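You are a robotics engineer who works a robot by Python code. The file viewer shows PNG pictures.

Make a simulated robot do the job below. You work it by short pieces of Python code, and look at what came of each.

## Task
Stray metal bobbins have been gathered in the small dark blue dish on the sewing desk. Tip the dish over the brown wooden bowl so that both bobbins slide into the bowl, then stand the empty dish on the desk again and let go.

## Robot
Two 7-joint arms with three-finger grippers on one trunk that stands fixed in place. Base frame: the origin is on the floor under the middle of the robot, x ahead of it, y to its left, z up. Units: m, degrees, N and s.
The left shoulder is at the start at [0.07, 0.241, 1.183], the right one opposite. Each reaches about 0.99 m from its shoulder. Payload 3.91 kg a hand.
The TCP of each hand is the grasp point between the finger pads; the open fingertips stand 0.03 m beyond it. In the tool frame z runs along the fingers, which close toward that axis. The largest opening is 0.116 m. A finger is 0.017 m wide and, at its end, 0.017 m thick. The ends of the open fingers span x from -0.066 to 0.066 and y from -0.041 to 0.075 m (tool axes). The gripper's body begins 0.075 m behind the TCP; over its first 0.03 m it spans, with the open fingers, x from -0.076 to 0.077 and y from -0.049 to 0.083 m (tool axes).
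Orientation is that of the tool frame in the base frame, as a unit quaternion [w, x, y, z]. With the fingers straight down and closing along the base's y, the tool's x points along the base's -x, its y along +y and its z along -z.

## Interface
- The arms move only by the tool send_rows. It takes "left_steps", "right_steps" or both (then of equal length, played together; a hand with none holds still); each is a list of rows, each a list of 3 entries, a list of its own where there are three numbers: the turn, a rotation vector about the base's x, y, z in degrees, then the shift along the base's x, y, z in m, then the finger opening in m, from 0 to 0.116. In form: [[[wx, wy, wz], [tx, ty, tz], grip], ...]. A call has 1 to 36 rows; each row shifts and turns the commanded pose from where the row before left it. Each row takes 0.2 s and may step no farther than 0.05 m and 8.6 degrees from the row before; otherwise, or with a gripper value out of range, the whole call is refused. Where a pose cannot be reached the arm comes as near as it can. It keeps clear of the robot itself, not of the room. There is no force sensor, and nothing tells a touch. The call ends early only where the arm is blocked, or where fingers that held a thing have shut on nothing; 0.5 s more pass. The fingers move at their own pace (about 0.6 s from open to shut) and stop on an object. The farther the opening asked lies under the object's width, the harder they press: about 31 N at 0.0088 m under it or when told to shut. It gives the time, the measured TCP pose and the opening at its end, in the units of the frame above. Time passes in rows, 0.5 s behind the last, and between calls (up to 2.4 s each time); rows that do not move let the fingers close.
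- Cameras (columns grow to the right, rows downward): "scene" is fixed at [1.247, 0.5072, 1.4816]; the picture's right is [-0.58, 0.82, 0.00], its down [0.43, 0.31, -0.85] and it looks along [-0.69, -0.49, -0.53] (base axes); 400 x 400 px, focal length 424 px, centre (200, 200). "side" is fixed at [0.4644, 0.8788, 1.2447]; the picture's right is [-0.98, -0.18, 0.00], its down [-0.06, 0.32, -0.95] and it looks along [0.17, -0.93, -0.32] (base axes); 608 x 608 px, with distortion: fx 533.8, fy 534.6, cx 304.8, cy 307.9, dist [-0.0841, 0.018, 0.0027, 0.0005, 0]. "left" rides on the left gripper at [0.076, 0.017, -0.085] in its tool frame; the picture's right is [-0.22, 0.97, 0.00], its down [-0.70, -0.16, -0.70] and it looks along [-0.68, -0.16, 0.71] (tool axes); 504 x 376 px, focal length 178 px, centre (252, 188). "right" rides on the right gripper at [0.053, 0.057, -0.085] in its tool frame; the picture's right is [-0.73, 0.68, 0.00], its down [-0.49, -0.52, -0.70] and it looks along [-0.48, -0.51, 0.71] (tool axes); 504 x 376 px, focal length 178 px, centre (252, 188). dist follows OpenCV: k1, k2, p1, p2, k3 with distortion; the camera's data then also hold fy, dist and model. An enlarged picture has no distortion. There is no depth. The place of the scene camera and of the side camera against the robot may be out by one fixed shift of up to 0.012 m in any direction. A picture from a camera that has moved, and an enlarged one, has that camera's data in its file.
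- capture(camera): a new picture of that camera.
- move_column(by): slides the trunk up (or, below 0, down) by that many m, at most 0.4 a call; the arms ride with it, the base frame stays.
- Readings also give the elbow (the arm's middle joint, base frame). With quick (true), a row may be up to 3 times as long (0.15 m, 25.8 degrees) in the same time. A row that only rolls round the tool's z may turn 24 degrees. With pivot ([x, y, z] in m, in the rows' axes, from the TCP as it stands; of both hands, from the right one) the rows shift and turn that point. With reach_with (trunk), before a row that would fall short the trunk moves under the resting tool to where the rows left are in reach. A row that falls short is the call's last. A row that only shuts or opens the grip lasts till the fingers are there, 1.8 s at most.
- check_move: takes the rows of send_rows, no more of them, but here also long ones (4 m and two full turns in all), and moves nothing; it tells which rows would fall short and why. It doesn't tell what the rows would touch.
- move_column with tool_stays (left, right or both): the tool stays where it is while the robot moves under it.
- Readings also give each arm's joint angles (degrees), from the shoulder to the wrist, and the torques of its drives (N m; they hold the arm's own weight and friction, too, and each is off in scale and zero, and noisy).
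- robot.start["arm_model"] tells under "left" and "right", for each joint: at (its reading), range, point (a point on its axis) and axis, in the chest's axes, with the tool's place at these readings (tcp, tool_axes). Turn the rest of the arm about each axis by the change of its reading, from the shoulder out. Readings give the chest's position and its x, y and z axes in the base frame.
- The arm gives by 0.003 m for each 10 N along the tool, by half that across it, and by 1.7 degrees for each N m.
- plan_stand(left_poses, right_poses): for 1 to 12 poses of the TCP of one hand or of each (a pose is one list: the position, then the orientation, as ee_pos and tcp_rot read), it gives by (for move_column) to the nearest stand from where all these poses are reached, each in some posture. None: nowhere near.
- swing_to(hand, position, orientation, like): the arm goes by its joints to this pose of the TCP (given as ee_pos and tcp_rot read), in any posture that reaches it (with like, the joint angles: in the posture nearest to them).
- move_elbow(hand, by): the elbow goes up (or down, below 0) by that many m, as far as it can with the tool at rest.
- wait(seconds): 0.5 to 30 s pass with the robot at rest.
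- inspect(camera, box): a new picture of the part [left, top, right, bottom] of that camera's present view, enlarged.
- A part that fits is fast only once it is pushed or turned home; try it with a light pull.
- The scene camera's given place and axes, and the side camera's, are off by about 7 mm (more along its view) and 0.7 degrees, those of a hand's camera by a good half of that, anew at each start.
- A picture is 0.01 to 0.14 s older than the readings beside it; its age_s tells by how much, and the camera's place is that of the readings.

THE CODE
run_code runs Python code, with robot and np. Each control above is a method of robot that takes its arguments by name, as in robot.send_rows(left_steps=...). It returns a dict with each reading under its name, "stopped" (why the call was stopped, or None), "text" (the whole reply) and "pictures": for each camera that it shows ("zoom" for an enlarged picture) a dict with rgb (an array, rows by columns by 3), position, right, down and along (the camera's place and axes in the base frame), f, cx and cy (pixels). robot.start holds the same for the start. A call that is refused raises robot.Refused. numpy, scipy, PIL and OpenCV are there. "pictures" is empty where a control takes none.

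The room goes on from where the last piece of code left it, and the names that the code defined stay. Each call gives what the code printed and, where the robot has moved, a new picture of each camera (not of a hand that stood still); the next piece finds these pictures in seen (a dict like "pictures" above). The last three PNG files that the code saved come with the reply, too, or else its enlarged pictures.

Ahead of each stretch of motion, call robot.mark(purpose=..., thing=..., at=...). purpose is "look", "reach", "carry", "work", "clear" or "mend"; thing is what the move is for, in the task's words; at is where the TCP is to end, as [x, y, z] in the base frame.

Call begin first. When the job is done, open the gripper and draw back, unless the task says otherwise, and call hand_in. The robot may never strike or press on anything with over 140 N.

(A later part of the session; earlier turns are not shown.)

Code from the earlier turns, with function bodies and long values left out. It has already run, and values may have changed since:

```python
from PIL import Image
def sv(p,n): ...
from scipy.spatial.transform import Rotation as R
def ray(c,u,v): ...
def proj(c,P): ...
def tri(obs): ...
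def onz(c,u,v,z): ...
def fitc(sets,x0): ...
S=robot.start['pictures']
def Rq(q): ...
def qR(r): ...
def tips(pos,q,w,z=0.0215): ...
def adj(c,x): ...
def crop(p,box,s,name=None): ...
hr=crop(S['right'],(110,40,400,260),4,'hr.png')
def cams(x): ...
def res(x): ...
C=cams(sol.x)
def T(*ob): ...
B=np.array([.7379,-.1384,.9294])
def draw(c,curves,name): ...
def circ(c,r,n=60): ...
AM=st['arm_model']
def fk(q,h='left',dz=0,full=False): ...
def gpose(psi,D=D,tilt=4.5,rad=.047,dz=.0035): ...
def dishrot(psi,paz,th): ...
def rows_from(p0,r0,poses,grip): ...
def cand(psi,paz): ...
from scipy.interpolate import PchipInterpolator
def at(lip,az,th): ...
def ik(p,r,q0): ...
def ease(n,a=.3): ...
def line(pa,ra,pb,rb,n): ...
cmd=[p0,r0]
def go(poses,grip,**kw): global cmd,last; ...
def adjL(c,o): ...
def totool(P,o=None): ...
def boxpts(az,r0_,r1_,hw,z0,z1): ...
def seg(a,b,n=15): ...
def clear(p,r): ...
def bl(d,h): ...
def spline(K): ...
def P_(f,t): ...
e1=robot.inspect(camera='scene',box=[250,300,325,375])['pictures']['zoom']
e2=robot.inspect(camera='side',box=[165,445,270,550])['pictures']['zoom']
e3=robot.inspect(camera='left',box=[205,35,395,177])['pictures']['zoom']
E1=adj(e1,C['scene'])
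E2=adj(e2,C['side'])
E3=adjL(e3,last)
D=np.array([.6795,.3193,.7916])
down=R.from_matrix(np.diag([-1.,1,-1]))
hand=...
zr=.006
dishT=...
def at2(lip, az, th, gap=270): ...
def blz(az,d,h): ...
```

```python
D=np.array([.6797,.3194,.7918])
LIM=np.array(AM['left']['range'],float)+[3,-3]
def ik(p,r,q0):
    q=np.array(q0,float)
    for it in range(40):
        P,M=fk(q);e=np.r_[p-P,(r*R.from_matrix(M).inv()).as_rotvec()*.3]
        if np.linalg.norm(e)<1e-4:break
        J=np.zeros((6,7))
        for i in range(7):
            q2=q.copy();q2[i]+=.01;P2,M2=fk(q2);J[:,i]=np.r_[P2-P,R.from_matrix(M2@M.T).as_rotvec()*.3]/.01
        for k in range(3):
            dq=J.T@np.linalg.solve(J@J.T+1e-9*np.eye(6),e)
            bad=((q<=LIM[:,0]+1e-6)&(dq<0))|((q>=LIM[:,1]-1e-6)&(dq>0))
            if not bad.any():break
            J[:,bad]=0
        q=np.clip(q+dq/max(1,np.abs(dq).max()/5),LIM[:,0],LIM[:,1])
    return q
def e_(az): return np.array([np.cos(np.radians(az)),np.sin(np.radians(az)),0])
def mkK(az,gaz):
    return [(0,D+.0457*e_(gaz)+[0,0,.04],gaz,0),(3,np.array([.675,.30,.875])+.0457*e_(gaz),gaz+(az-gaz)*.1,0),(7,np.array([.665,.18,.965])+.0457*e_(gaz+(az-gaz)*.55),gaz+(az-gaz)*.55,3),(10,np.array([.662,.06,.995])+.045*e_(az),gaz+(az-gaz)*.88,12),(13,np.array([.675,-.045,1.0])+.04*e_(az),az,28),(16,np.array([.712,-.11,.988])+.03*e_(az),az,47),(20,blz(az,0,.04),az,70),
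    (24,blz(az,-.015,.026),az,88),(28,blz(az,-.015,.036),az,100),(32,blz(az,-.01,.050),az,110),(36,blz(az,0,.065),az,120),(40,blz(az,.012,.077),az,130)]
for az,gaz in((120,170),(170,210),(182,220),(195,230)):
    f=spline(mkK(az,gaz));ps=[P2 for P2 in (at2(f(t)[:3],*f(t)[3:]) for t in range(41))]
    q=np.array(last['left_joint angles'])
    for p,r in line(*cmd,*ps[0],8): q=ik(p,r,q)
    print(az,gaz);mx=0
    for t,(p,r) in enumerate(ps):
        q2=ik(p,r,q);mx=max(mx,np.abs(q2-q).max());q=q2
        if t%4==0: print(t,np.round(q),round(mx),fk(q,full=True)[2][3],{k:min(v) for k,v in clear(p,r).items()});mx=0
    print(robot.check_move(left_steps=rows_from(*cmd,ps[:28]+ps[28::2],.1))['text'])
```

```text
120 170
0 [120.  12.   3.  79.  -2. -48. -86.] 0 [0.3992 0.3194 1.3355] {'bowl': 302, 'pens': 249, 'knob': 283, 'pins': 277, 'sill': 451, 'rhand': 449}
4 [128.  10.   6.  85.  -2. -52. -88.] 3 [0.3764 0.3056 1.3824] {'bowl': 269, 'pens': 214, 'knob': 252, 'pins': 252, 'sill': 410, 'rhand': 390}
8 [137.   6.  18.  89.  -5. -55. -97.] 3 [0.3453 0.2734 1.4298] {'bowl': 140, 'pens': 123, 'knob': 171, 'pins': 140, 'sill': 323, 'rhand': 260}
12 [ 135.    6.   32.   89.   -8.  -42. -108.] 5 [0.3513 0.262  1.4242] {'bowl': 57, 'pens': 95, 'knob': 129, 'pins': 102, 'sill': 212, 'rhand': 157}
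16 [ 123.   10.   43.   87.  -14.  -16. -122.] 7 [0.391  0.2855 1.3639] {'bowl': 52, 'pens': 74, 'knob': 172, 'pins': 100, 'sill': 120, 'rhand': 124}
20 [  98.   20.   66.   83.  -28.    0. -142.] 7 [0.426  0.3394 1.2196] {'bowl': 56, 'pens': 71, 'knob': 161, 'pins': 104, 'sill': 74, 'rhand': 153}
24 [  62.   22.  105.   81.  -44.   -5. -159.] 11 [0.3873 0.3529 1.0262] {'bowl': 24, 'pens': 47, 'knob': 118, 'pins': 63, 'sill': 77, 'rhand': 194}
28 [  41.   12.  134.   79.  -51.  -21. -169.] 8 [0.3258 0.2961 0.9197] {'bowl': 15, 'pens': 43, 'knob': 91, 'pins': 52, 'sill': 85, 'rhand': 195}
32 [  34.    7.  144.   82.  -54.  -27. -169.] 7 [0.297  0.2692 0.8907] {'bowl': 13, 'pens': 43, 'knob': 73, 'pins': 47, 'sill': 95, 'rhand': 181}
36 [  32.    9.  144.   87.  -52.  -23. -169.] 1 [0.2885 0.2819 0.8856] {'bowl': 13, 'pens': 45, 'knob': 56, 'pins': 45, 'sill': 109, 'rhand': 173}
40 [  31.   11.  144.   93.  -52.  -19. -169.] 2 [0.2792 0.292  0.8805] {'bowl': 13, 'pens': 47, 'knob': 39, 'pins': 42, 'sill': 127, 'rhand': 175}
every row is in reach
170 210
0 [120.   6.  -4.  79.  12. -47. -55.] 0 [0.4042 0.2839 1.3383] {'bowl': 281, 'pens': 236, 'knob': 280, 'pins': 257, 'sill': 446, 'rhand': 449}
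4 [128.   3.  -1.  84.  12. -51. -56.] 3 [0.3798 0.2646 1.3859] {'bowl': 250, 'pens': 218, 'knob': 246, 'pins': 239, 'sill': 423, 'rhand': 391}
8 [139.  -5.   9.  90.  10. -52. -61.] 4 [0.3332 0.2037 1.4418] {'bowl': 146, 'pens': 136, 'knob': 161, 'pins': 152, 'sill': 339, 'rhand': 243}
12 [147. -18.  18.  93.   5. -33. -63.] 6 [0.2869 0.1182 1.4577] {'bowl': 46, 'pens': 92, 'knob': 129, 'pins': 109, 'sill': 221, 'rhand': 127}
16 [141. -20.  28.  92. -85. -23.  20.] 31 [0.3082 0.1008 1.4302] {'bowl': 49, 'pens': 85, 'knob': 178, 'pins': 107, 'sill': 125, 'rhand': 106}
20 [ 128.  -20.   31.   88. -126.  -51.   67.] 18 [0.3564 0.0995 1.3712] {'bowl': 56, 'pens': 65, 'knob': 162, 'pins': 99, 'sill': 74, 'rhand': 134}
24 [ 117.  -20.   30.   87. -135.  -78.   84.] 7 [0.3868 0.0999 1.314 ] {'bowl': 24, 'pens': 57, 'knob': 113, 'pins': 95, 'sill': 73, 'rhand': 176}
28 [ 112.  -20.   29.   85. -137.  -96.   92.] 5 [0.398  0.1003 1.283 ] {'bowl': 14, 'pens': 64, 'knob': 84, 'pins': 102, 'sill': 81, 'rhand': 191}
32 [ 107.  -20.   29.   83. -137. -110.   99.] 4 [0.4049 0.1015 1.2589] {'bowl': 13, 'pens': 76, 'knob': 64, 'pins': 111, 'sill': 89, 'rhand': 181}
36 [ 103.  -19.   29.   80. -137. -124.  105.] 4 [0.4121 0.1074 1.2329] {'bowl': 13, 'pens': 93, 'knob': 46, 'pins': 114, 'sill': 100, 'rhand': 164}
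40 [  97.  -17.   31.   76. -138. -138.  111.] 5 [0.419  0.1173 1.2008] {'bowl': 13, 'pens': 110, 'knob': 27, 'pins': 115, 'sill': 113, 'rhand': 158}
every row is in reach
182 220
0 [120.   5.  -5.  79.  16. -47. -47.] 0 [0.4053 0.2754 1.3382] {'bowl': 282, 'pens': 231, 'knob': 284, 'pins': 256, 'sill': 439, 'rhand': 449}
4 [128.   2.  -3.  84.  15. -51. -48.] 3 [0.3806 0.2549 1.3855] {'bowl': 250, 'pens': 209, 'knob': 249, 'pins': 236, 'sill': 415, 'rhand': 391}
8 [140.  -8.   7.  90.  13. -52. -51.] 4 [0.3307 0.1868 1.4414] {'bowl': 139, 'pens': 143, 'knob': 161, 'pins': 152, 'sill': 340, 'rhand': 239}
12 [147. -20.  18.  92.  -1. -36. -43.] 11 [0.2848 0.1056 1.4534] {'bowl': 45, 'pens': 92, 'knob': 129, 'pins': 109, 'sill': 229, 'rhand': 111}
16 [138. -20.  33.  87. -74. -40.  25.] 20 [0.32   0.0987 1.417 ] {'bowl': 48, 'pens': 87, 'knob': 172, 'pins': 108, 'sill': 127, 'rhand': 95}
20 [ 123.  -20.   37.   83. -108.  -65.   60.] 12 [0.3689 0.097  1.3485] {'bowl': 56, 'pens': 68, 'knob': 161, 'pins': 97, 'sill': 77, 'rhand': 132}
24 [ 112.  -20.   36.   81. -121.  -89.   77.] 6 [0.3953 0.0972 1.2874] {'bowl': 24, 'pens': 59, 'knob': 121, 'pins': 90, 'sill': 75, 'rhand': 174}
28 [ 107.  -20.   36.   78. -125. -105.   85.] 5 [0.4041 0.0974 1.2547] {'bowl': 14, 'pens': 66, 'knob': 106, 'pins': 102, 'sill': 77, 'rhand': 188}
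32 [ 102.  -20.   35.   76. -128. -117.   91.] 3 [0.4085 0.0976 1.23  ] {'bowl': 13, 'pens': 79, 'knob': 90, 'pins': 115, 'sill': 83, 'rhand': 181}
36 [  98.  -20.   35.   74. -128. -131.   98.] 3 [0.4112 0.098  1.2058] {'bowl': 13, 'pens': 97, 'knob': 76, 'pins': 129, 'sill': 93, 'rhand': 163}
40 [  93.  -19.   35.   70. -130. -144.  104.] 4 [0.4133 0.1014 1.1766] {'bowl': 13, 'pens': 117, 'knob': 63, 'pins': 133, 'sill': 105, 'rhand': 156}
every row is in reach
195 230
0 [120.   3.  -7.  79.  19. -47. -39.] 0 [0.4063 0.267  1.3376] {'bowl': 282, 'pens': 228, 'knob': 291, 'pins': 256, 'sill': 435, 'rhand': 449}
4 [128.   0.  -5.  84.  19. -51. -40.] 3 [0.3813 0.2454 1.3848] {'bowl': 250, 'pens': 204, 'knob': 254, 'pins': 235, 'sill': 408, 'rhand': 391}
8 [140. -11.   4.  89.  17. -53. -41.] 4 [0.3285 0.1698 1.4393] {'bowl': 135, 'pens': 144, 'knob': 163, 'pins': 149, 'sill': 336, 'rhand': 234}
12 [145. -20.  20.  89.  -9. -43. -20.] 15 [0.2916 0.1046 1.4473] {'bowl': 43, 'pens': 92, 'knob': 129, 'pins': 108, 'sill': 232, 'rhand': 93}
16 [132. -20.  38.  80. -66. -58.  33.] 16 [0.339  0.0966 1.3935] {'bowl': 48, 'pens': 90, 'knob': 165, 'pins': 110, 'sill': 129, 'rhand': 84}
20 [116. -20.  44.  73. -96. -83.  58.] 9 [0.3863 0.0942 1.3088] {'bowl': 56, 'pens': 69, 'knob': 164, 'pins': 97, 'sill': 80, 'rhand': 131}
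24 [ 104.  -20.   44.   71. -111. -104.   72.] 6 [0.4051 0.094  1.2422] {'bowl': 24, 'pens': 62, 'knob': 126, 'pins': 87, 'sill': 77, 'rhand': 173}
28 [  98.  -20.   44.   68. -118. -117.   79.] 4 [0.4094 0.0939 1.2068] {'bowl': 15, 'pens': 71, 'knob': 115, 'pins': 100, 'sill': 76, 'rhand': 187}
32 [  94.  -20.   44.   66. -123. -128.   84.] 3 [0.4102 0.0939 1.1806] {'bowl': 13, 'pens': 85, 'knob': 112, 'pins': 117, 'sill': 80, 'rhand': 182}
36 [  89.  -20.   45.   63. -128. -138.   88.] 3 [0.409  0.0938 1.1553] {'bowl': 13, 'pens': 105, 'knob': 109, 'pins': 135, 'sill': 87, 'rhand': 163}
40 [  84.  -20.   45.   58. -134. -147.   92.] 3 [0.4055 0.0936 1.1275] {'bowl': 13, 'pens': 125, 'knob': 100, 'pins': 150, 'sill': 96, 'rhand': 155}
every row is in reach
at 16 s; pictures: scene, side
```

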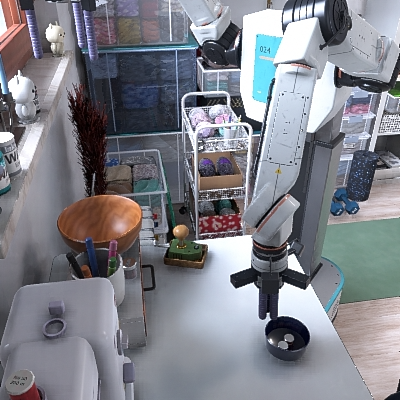

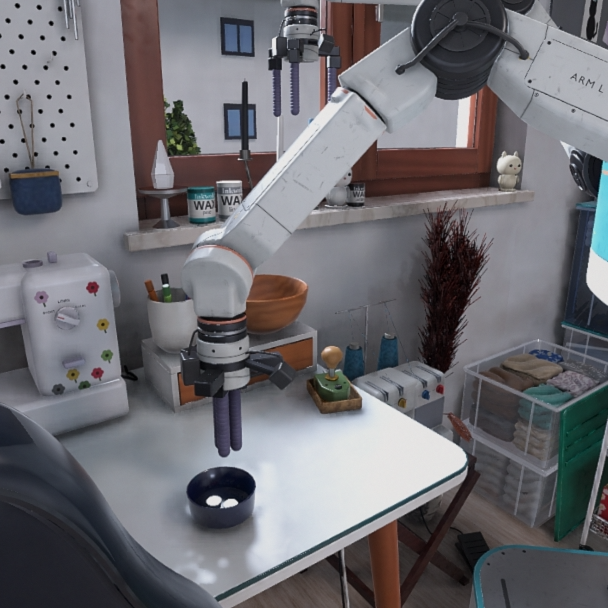

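```python
az,gaz=190,235
gp2,gr2=at2(D+.0457*e_(gaz),gaz,0)
off=np.array([.002,-.0008,-.0015])
robot.mark(purpose='mend',thing='small dark blue dish',at=gp2.tolist())
sx=np.r_[ease(7),np.ones(4)];sz=np.r_[np.zeros(6),ease(5)]
pa,ra=cmd;pb=gp2+off
ps=[(pa+(pb-pa)*np.array([a,a,b]),R.from_rotvec((gr2*ra.inv()).as_rotvec()*a)*ra) for a,b in zip(sx,sz)]
go(ps+[ps[-1]]*3,[.116]*11+[.102,.092,.082])
G=last
c1=robot.inspect(camera='side',box=[150,410,290,550])['pictures']['zoom']
c2=robot.inspect(camera='scene',box=[235,280,330,375])['pictures']['zoom']
c3=robot.inspect(camera='left',box=[130,70,380,257])['pictures']['zoom']
```

```text
time_s: 19.9
left_ee_pos: [0.6797, 0.3203, 0.7978]
left_tcp_rot: [-0.001, 0.298, 0.955, 0.0]
left_width: 0.0892
left_joint angles: [115.7, 2.7, -7.7, 78.6, 20.6, -43.5, -36.6]
left_joint torques: [29.74, -1.38, 1.64, -7.58, 0.1, 0.1, -0.33]
left_elbow: [0.4195, 0.2647, 1.3129]
right_ee_pos: [0.6705, -0.2342, 1.2938]
right_tcp_rot: [0.0, 0.0, 1.0, 0.0]
right_width: 0.1156
right_joint angles: [149.2, 11.9, 21.0, 62.2, 123.3, 111.4, 156.1]
right_joint torques: [26.65, -1.6, 4.27, -11.33, -0.11, 0.25, 0.23]
right_elbow: [0.283, -0.3076, 1.4807]
left joints allow a turn about the tool's z of: [180.0, -230.0]
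trunk travel left (down, up): [-0.72, 0.12]
chest position: [0.0055, -0.0, 1.1831]
chest axes: [[1.0, 0.0, -0.0047], [0.0, 1.0, -0.0001], [0.0047, 0.0001, 1.0]]
err [-0.002   0.0017  0.0015] [0.0344 0.1092 0.3398]
at 20 s; pictures: scene, left, side, 050_zoom.png, 051_zoom.png, 052_zoom.png
```

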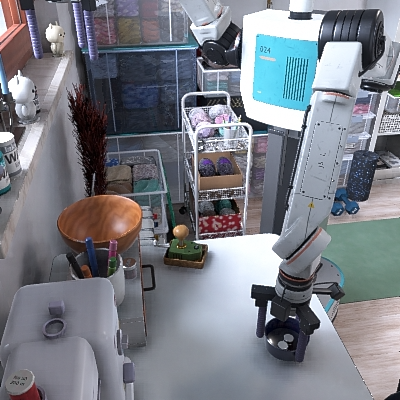

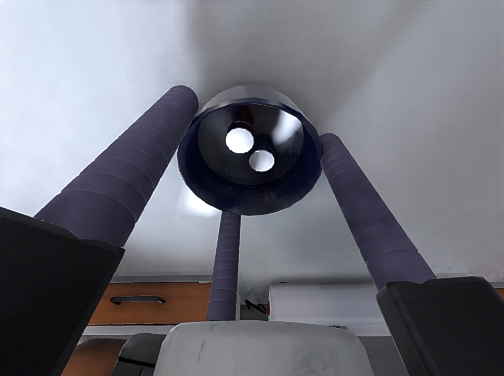

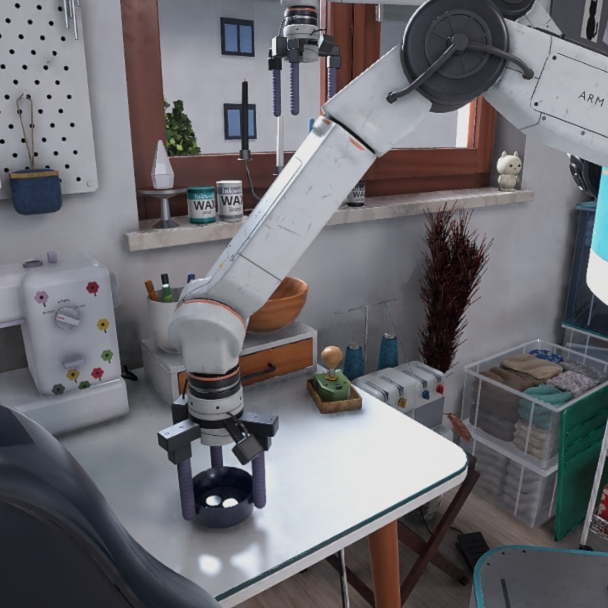

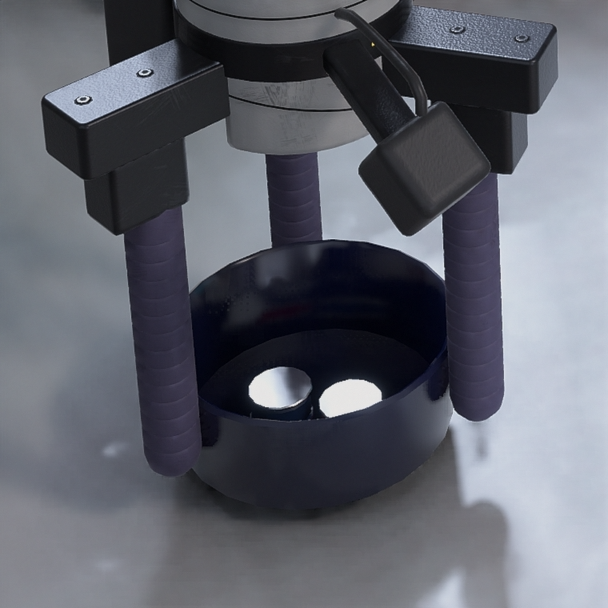

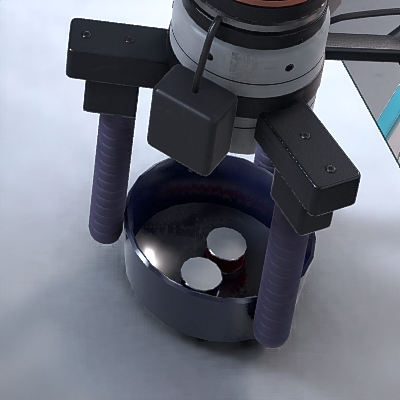

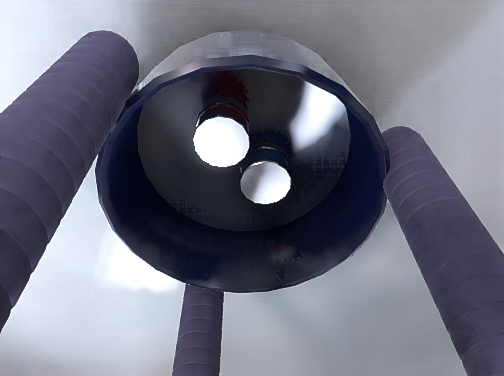

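```python
K=mkK(az,gaz)
K=[(-3,D+.0457*e_(gaz),gaz,0),(0,D+.0457*e_(gaz)+[0,0,.03],gaz,0)]+K[1:7]
f1=spline(K)
def PP(f,ts,o=off): return [(lambda pr:(pr[0]+o,pr[1]))(at2(f(t)[:3],*f(t)[3:])) for t in ts]
ps=PP(f1,np.linspace(-3,20,28)[1:],np.array([.002,-.0008,0]))
rw=rows_from(*cmd,ps,.078)
print([round(float(np.linalg.norm(r[0])),1) for r in rw],[round(float(np.linalg.norm(r[1])),3) for r in rw])
cl=[clear(*p) for p in ps];print({k:min(min(c[k]) for c in cl) for k in cl[0]})
ck=robot.check_move(left_steps=rw+rows_from(*ps[-1],PP(spline(mkK(az,gaz)),range(22,41,3)),.078))['text'];print(ck)
if 'every row' in ck:
    robot.mark(purpose='carry',thing='small dark blue dish',at=ps[-1][0].tolist())
    go(ps,.078)
    h1=robot.inspect(camera='side',box=[180,160,400,380])['pictures']['zoom']
    h2=robot.inspect(camera='scene',box=[40,120,190,270])['pictures']['zoom']
```

```text
[0.0, 0.0, 0.0, 0.1, 0.9, 1.5, 1.9, 2.8, 4.2, 5.0, 5.1, 4.7, 5.1, 5.4, 4.8, 4.3, 4.9, 5.1, 5.0, 5.3, 5.6, 5.5, 5.6, 6.4, 6.2, 4.6, 1.8] [0.005, 0.009, 0.011, 0.012, 0.015, 0.018, 0.019, 0.024, 0.032, 0.036, 0.036, 0.033, 0.035, 0.036, 0.035, 0.033, 0.034, 0.032, 0.026, 0.024, 0.023, 0.019, 0.013, 0.014, 0.013, 0.009, 0.004]
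{'bowl': 38, 'pens': 68, 'knob': 128, 'pins': 96, 'sill': 78, 'rhand': 77}
every row is in reach
time_s: 28.6
left_ee_pos: [0.7469, -0.1367, 1.015]
left_tcp_rot: [0.368, 0.524, 0.63, 0.438]
left_width: 0.0892
left_joint angles: [115.9, -15.6, 46.4, 79.0, -103.0, -82.0, 58.0]
left_joint torques: [27.97, 7.84, 9.15, -8.29, -1.02, -1.28, -0.36]
left_elbow: [0.3962, 0.1208, 1.3146]
right_ee_pos: [0.6714, -0.2354, 1.2929]
right_tcp_rot: [0.0, 0.0, 1.0, 0.0]
right_width: 0.1156
right_joint angles: [149.2, 11.9, 21.0, 62.1, 123.3, 111.4, 156.1]
right_joint torques: [27.23, -1.76, 3.8, -11.79, -0.2, 0.19, 0.23]
right_elbow: [0.283, -0.3076, 1.4807]
left joints allow a turn about the tool's z of: [100.0, -120.0]
trunk travel left (down, up): [-0.72, 0.12]
chest position: [0.0069, -0.0011, 1.1834]
chest axes: [[1.0, 0.0, -0.0047], [0.0, 1.0, 0.0014], [0.0047, -0.0014, 1.0]]
err [-0.0028  0.0008  0.0006] [-0.2911  0.1105  0.3094]
at 29 s; pictures: scene, left, side, 056_zoom.png, 057_zoom.png
```

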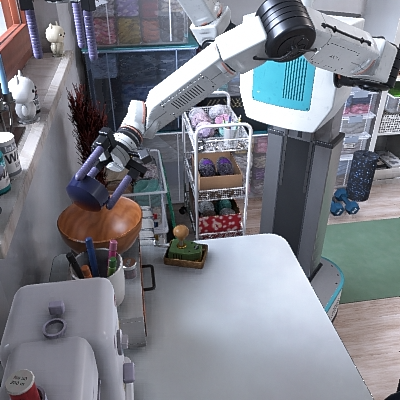

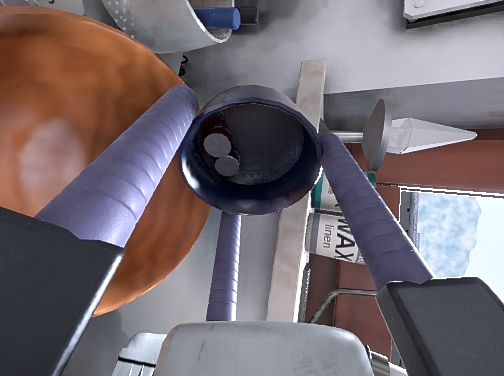

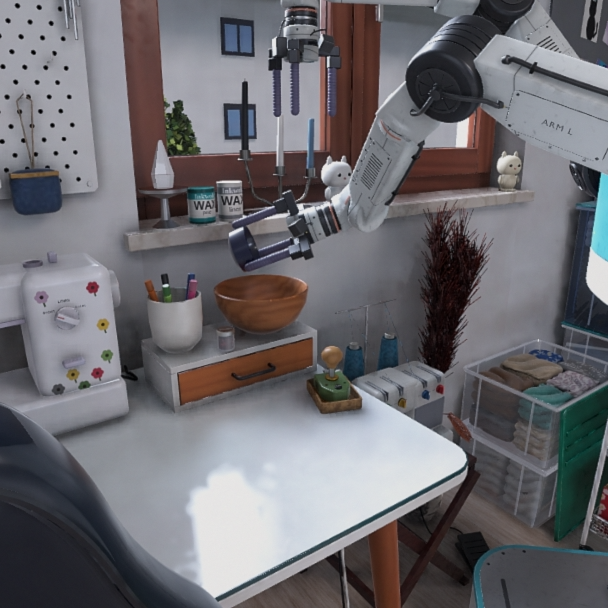

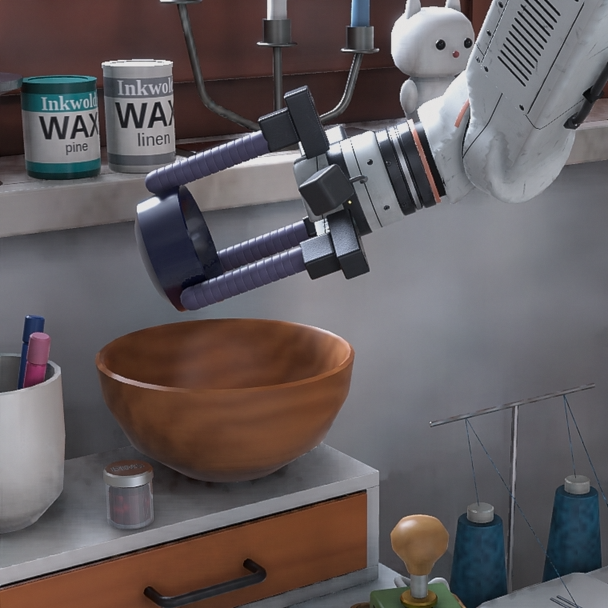

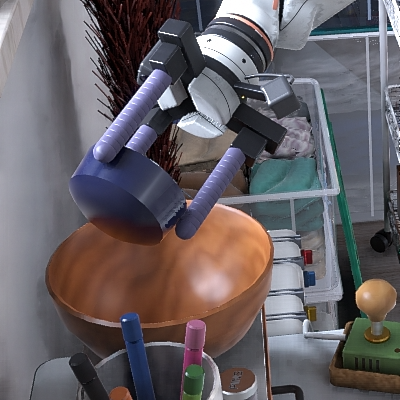

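```python
pp=np.array(last['left_ee_pos']);rr=Rq(last['left_tcp_rot'])
cv=[(pp+rr.apply(hand[::3]),(0,255,0)),(pp+rr.apply(dishT[:36]),(255,0,0)),(circ(B,.097),(0,255,255))]
draw(adj(h1,C['side']),cv,'o1.png');draw(adj(h2,C['scene']),cv,'o2.png');draw(adjL(seen['left'],last),cv[1:],'o3.png')
```

```text
at 29 s; pictures: o1.png, o2.png, o3.png
```

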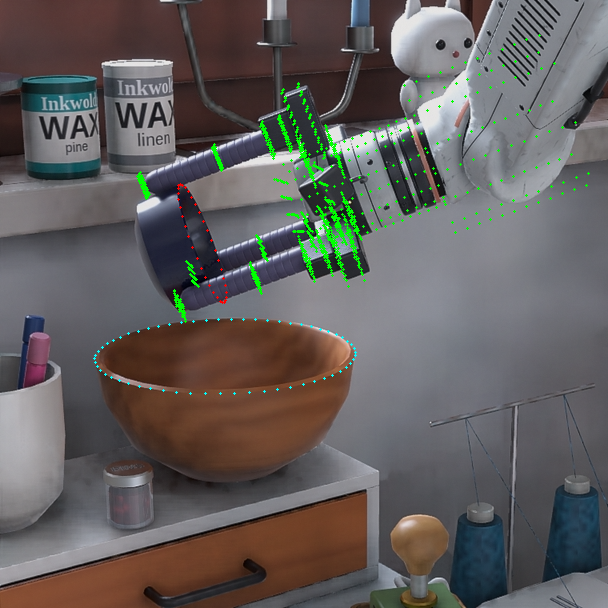

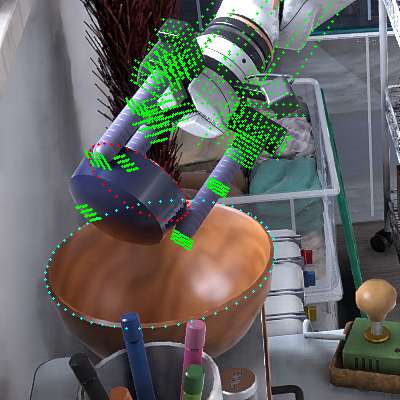

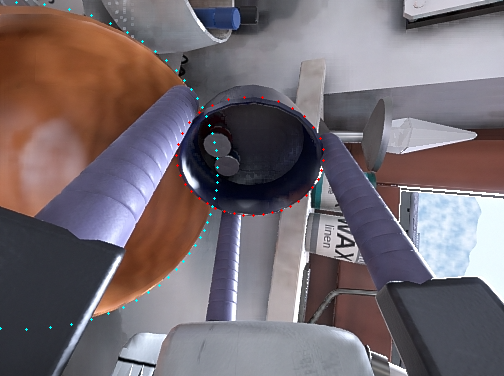

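```python
TH=[70,88,100,110,120,130];fd=PchipInterpolator(TH,[0,-.015,-.015,-.011,-.002,.012]);fh=PchipInterpolator(TH,[.04,.032,.038,.051,.066,.077])
o2=np.array([.002,-.0008,0])
def pour(th): p,r=at2(blz(az,float(fd(th)),float(fh(th))),az,th);return p+o2,r
ths=[72,77,83,89,94,98,101.5,104.5,107,109.5,112,114,116,117.5,118]
ps=[pour(t) for t in ths];print([clear(*p)['bowl'][0] for p in ps])
robot.mark(purpose='work',thing='small dark blue dish, tipped over the brown wooden bowl',at=ps[-1][0].tolist())
go(ps,.078)
h1=robot.inspect(camera='side',box=[180,180,400,400])['pictures']['zoom']
h2=robot.inspect(camera='scene',box=[40,130,190,280])['pictures']['zoom']
```

```text
[53, 50, 39, 28, 22, 18, 15, 13, 13, 13, 12, 12, 12, 12, 12]
time_s: 32.4
left_ee_pos: [0.7145, -0.144, 1.0299]
left_tcp_rot: [0.552, 0.331, 0.395, 0.656]
left_width: 0.0892
left_joint angles: [91.6, -16.1, 46.2, 69.6, -133.1, -134.6, 87.6]
left_joint torques: [27.18, 1.34, 10.44, -5.53, -0.83, -1.27, -0.35]
left_elbow: [0.4202, 0.1167, 1.1713]
right_ee_pos: [0.6713, -0.2355, 1.293]
right_tcp_rot: [0.0, 0.0, 1.0, 0.0]
right_width: 0.1156
right_joint angles: [149.2, 11.8, 21.0, 62.0, 123.3, 111.5, 156.0]
right_joint torques: [26.99, -0.74, 4.69, -11.39, -0.12, 0.33, 0.15]
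right_elbow: [0.2822, -0.3056, 1.4812]
left joints allow a turn about the tool's z of: [260.0, -100.0]
trunk travel left (down, up): [-0.72, 0.12]
chest position: [0.0039, -0.0029, 1.1822]
chest axes: [[1.0, 0.0, -0.0046], [0.0, 1.0, 0.0014], [0.0046, -0.0014, 1.0]]
err [-0.0032 -0.0009 -0.0003] [-0.1055  0.002  -0.0966]
at 32 s; pictures: scene, left, side, 060_zoom.png, 061_zoom.png
```

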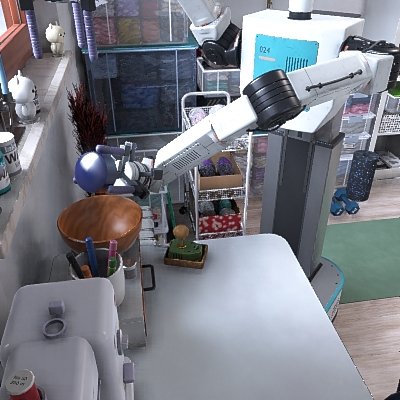

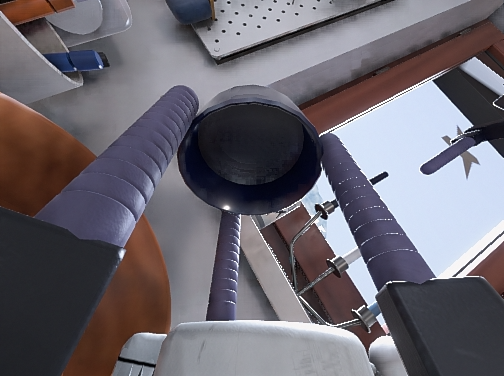

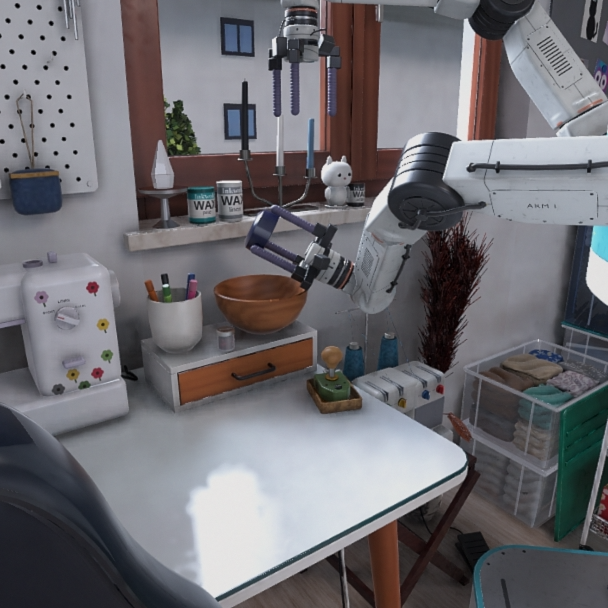

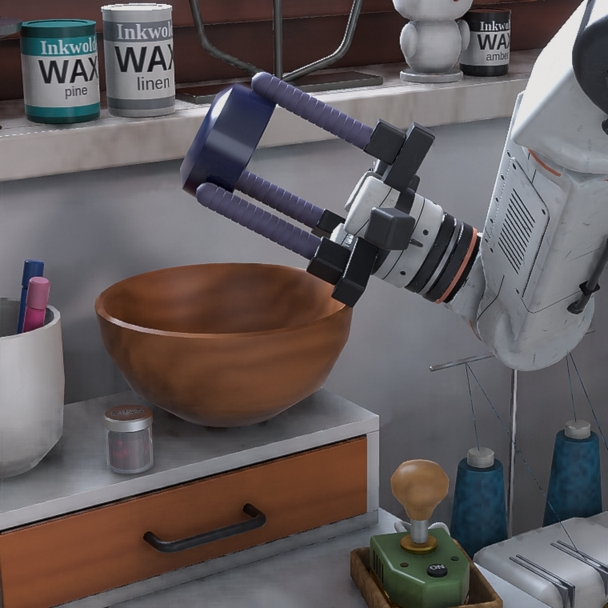

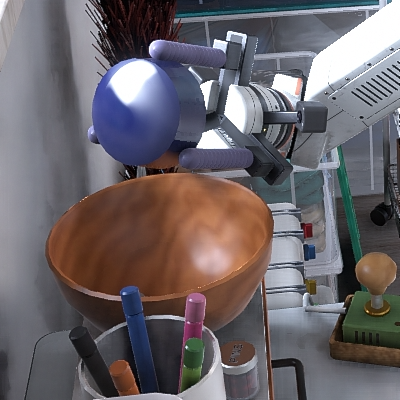

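```python
k1=robot.inspect(camera='right',box=[235,0,395,120])['pictures']['zoom']
```

```text
at 32 s; pictures: 063_zoom.png
```

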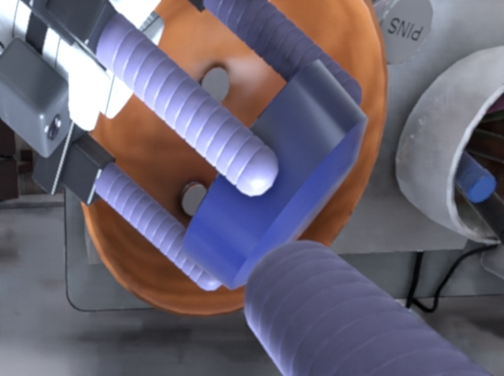

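```python
Kb=[(0,blz(az,float(fd(118)),float(fh(118))),az,118),(3,blz(az,-.004,.058),az,103),(7.5,blz(az,.012,.056),az,72)]
K0=mkK(az,gaz)
Dp=D+[.003,0,-.002]
Kb+=[(11.5,*K0[5][1:]),(14.7,*K0[4][1:]),(18,*K0[3][1:]),(21.3,*K0[2][1:]),(26,*K0[1][1:]),(29,Dp+.0457*e_(gaz)+[0,0,.028],gaz,0),(33,Dp+.0457*e_(gaz),gaz,0)]
ps=PP(spline(Kb),range(1,34),o2)
rw=rows_from(*cmd,ps,.078)
print([round(float(np.linalg.norm(r[0])),1) for r in rw],[round(float(np.linalg.norm(r[1])),3) for r in rw])
cl=[clear(*p) for p in ps];print({k:min(min(c[k]) for c in cl) for k in cl[0]},ps[-1][0])
ck=robot.check_move(left_steps=rw)['text'];print(ck)
if 'every row' in ck:
    robot.mark(purpose='carry',thing='empty dish back onto the desk',at=ps[-1][0].tolist())
    go(ps,.078)
    m1=robot.inspect(camera='side',box=[150,410,290,550])['pictures']['zoom']
    Image.fromarray(np.hstack([c1['rgb'],m1['rgb']]).astype('uint8')).save('cmp.png')
```

```text
[2.6, 5.9, 6.4, 6.2, 7.0, 7.3, 7.1, 6.6, 6.4, 6.2, 6.1, 6.1, 6.1, 5.9, 5.5, 5.4, 5.3, 4.7, 4.9, 5.8, 5.5, 4.8, 5.1, 4.9, 4.2, 3.0, 2.1, 1.7, 0.7, 0.0, 0.0, 0.0, 0.0] [0.002, 0.004, 0.005, 0.004, 0.003, 0.002, 0.001, 0.002, 0.007, 0.011, 0.013, 0.015, 0.022, 0.026, 0.026, 0.032, 0.036, 0.036, 0.037, 0.039, 0.037, 0.034, 0.036, 0.035, 0.032, 0.026, 0.024, 0.023, 0.016, 0.01, 0.009, 0.006, 0.002]
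{'bowl': 16, 'pens': 85, 'knob': 106, 'pins': 107, 'sill': 79, 'rhand': 75} [0.6847 0.3186 0.7958]
every row is in reach
time_s: 39.2
left_ee_pos: [0.681, 0.3201, 0.7968]
left_tcp_rot: [-0.001, 0.298, 0.955, 0.001]
left_width: 0.0892
left_joint angles: [88.8, 45.5, 69.4, 77.9, -63.1, -81.4, 20.5]
left_joint torques: [27.01, 0.31, 13.63, -0.53, 0.32, 0.13, -0.32]
left_elbow: [0.3503, 0.4827, 1.165]
right_ee_pos: [0.6716, -0.2321, 1.293]
right_tcp_rot: [0.0, 0.0, 1.0, 0.0]
right_width: 0.1156
right_joint angles: [149.2, 11.8, 21.0, 61.9, 123.2, 111.6, 155.9]
right_joint torques: [26.94, -1.75, 4.65, -11.14, -0.2, 0.24, 0.2]
right_elbow: [0.2828, -0.3077, 1.4783]
left joints allow a turn about the tool's z of: [190.0, -220.0]
trunk travel left (down, up): [-0.72, 0.12]
chest position: [0.0044, 0.0012, 1.1814]
chest axes: [[1.0, 0.0001, -0.0046], [-0.0001, 1.0, -0.0008], [0.0046, 0.0008, 1.0]]
err [-0.0037  0.0015  0.001 ] [0.1437 0.0748 0.3398]
at 39 s; pictures: scene, left, side, cmp.png
```

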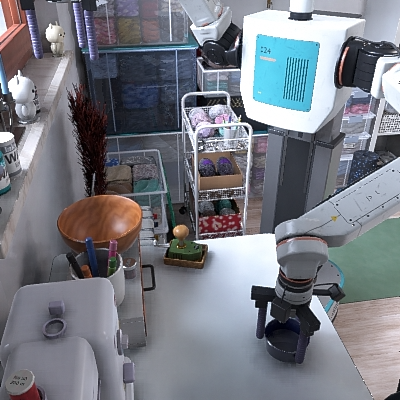

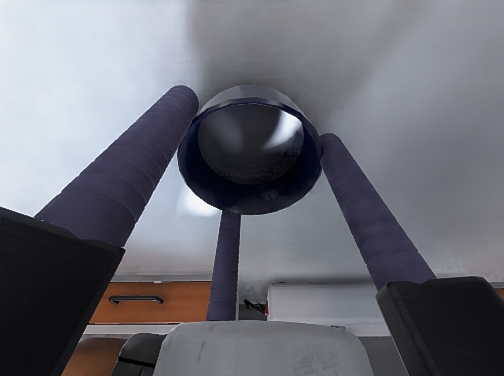

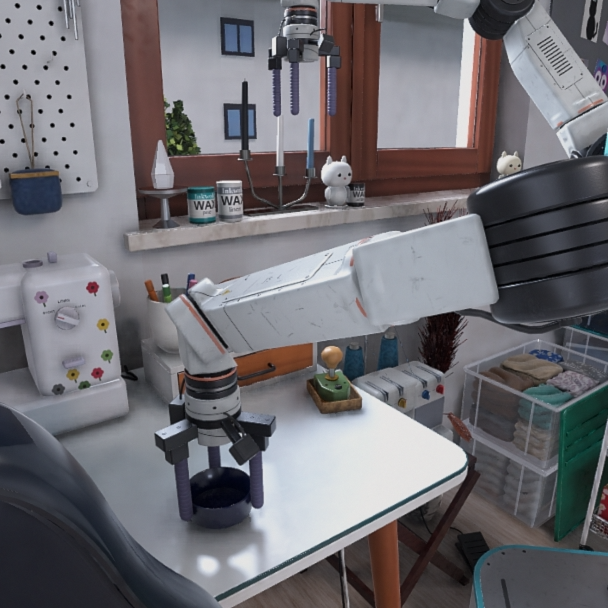

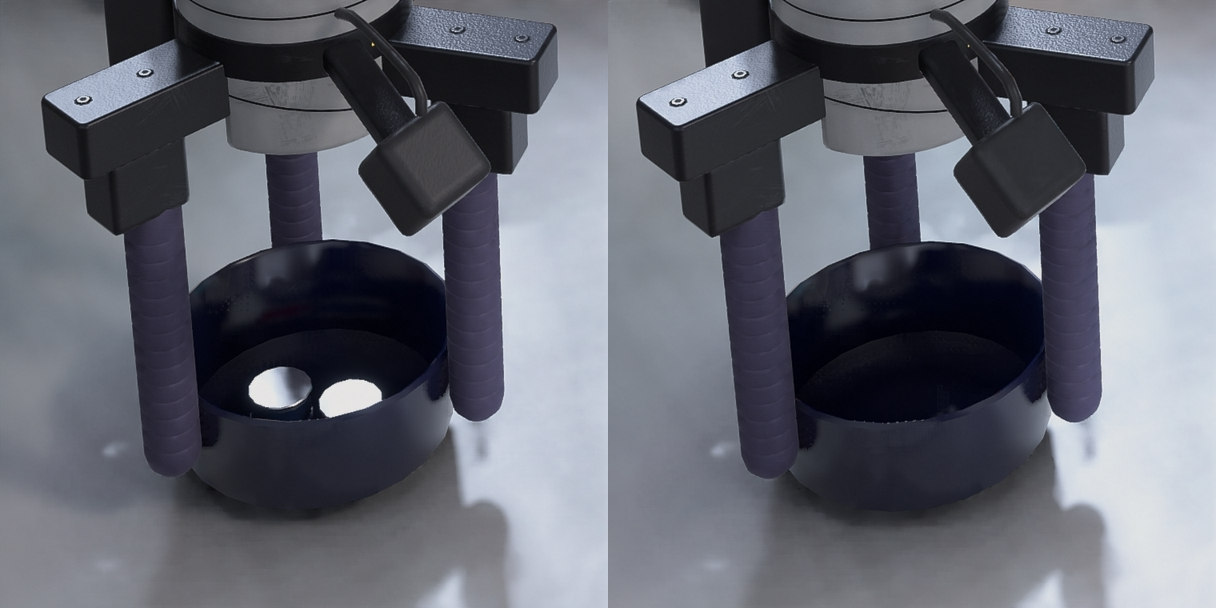

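```python
end=cmd[0]+[0,0,.17]
robot.mark(purpose='clear',thing='small dark blue dish',at=end.tolist())
go([tuple(cmd)]+line(cmd[0],cmd[1],end,cmd[1],7),.116)
n1=robot.inspect(camera='right',box=[235,0,395,120])['pictures']['zoom']
n2=robot.inspect(camera='scene',box=[250,300,325,375])['pictures']['zoom']
n3=robot.inspect(camera='side',box=[135,235,335,435])['pictures']['zoom']
```

```text
time_s: 42.5
left_ee_pos: [0.6824, 0.318, 0.966]
left_tcp_rot: [-0.001, 0.298, 0.955, 0.0]
left_width: 0.1161
left_joint angles: [104.0, 48.6, 71.1, 83.1, -49.2, -99.7, 28.4]
left_joint torques: [28.06, -2.27, 15.49, -2.69, -0.03, 0.13, -0.26]
left_elbow: [0.3316, 0.4985, 1.2364]
right_ee_pos: [0.6718, -0.2323, 1.2928]
right_tcp_rot: [0.0, 0.0, 1.0, 0.0]
right_width: 0.1156
right_joint angles: [149.2, 11.8, 21.0, 61.9, 123.2, 111.7, 155.8]
right_joint torques: [25.88, -0.27, 4.42, -11.42, -0.14, 0.31, 0.17]
right_elbow: [0.2805, -0.3061, 1.4789]
left joints allow a turn about the tool's z of: [210.0, -210.0]
trunk travel left (down, up): [-0.72, 0.12]
chest position: [0.0045, 0.001, 1.1813]
chest axes: [[1.0, 0.0, -0.0047], [0.0, 1.0, -0.0006], [0.0047, 0.0006, 1.0]]
err [-0.0023 -0.0006  0.0002] [0.0344 0.1092 0.3398]
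at 42 s; pictures: scene, left, side, 069_zoom.png, 070_zoom.png, 071_zoom.png
```

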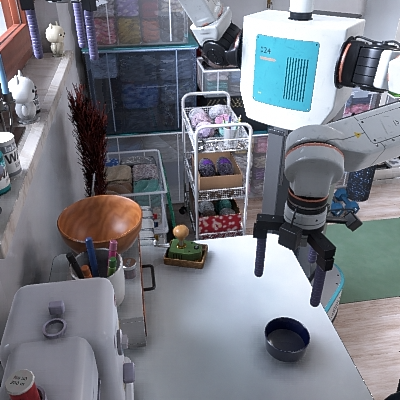

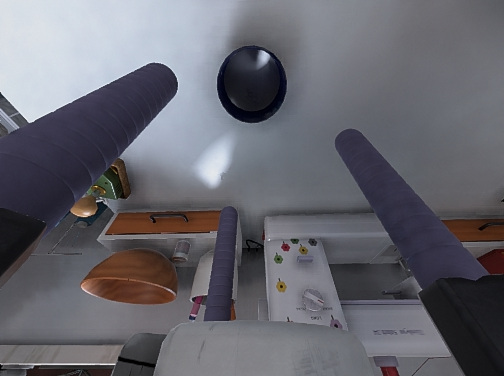

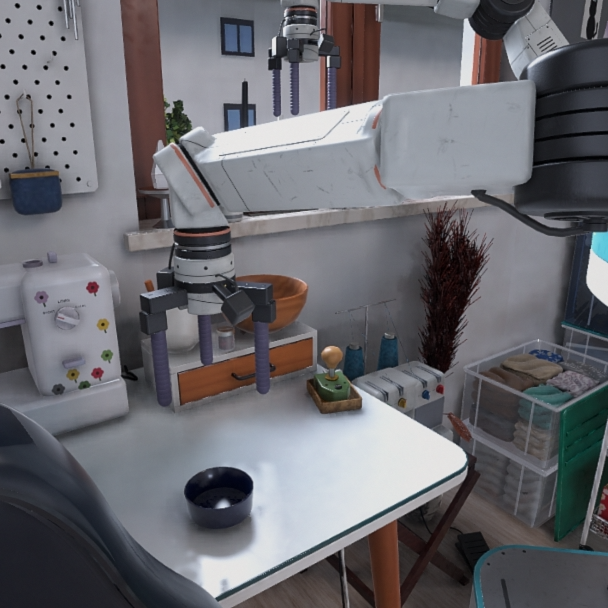

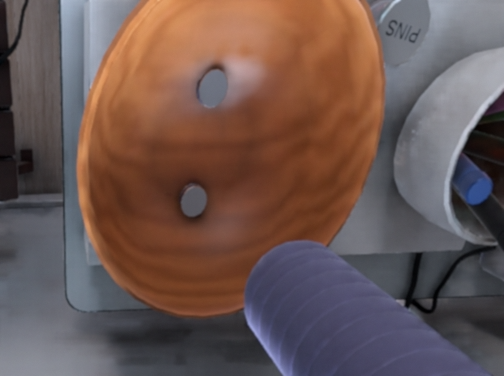

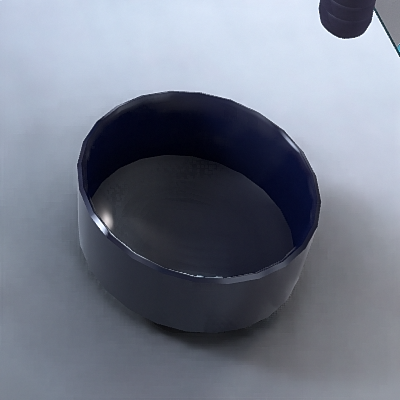

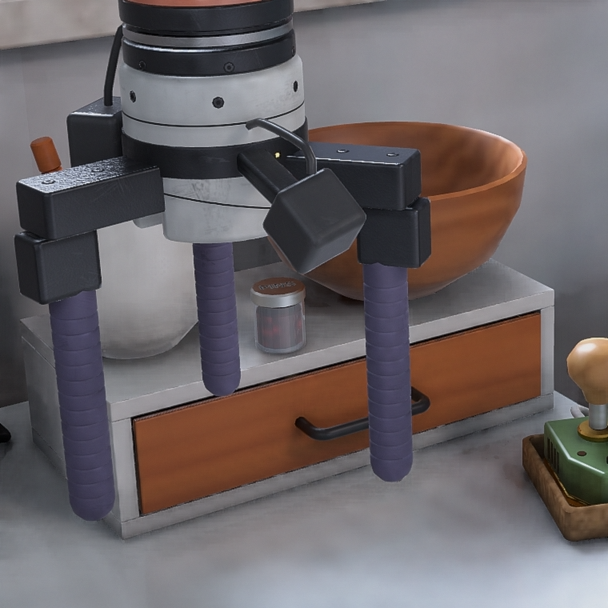

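Request:
hand_in()

```text
Handed in.
```

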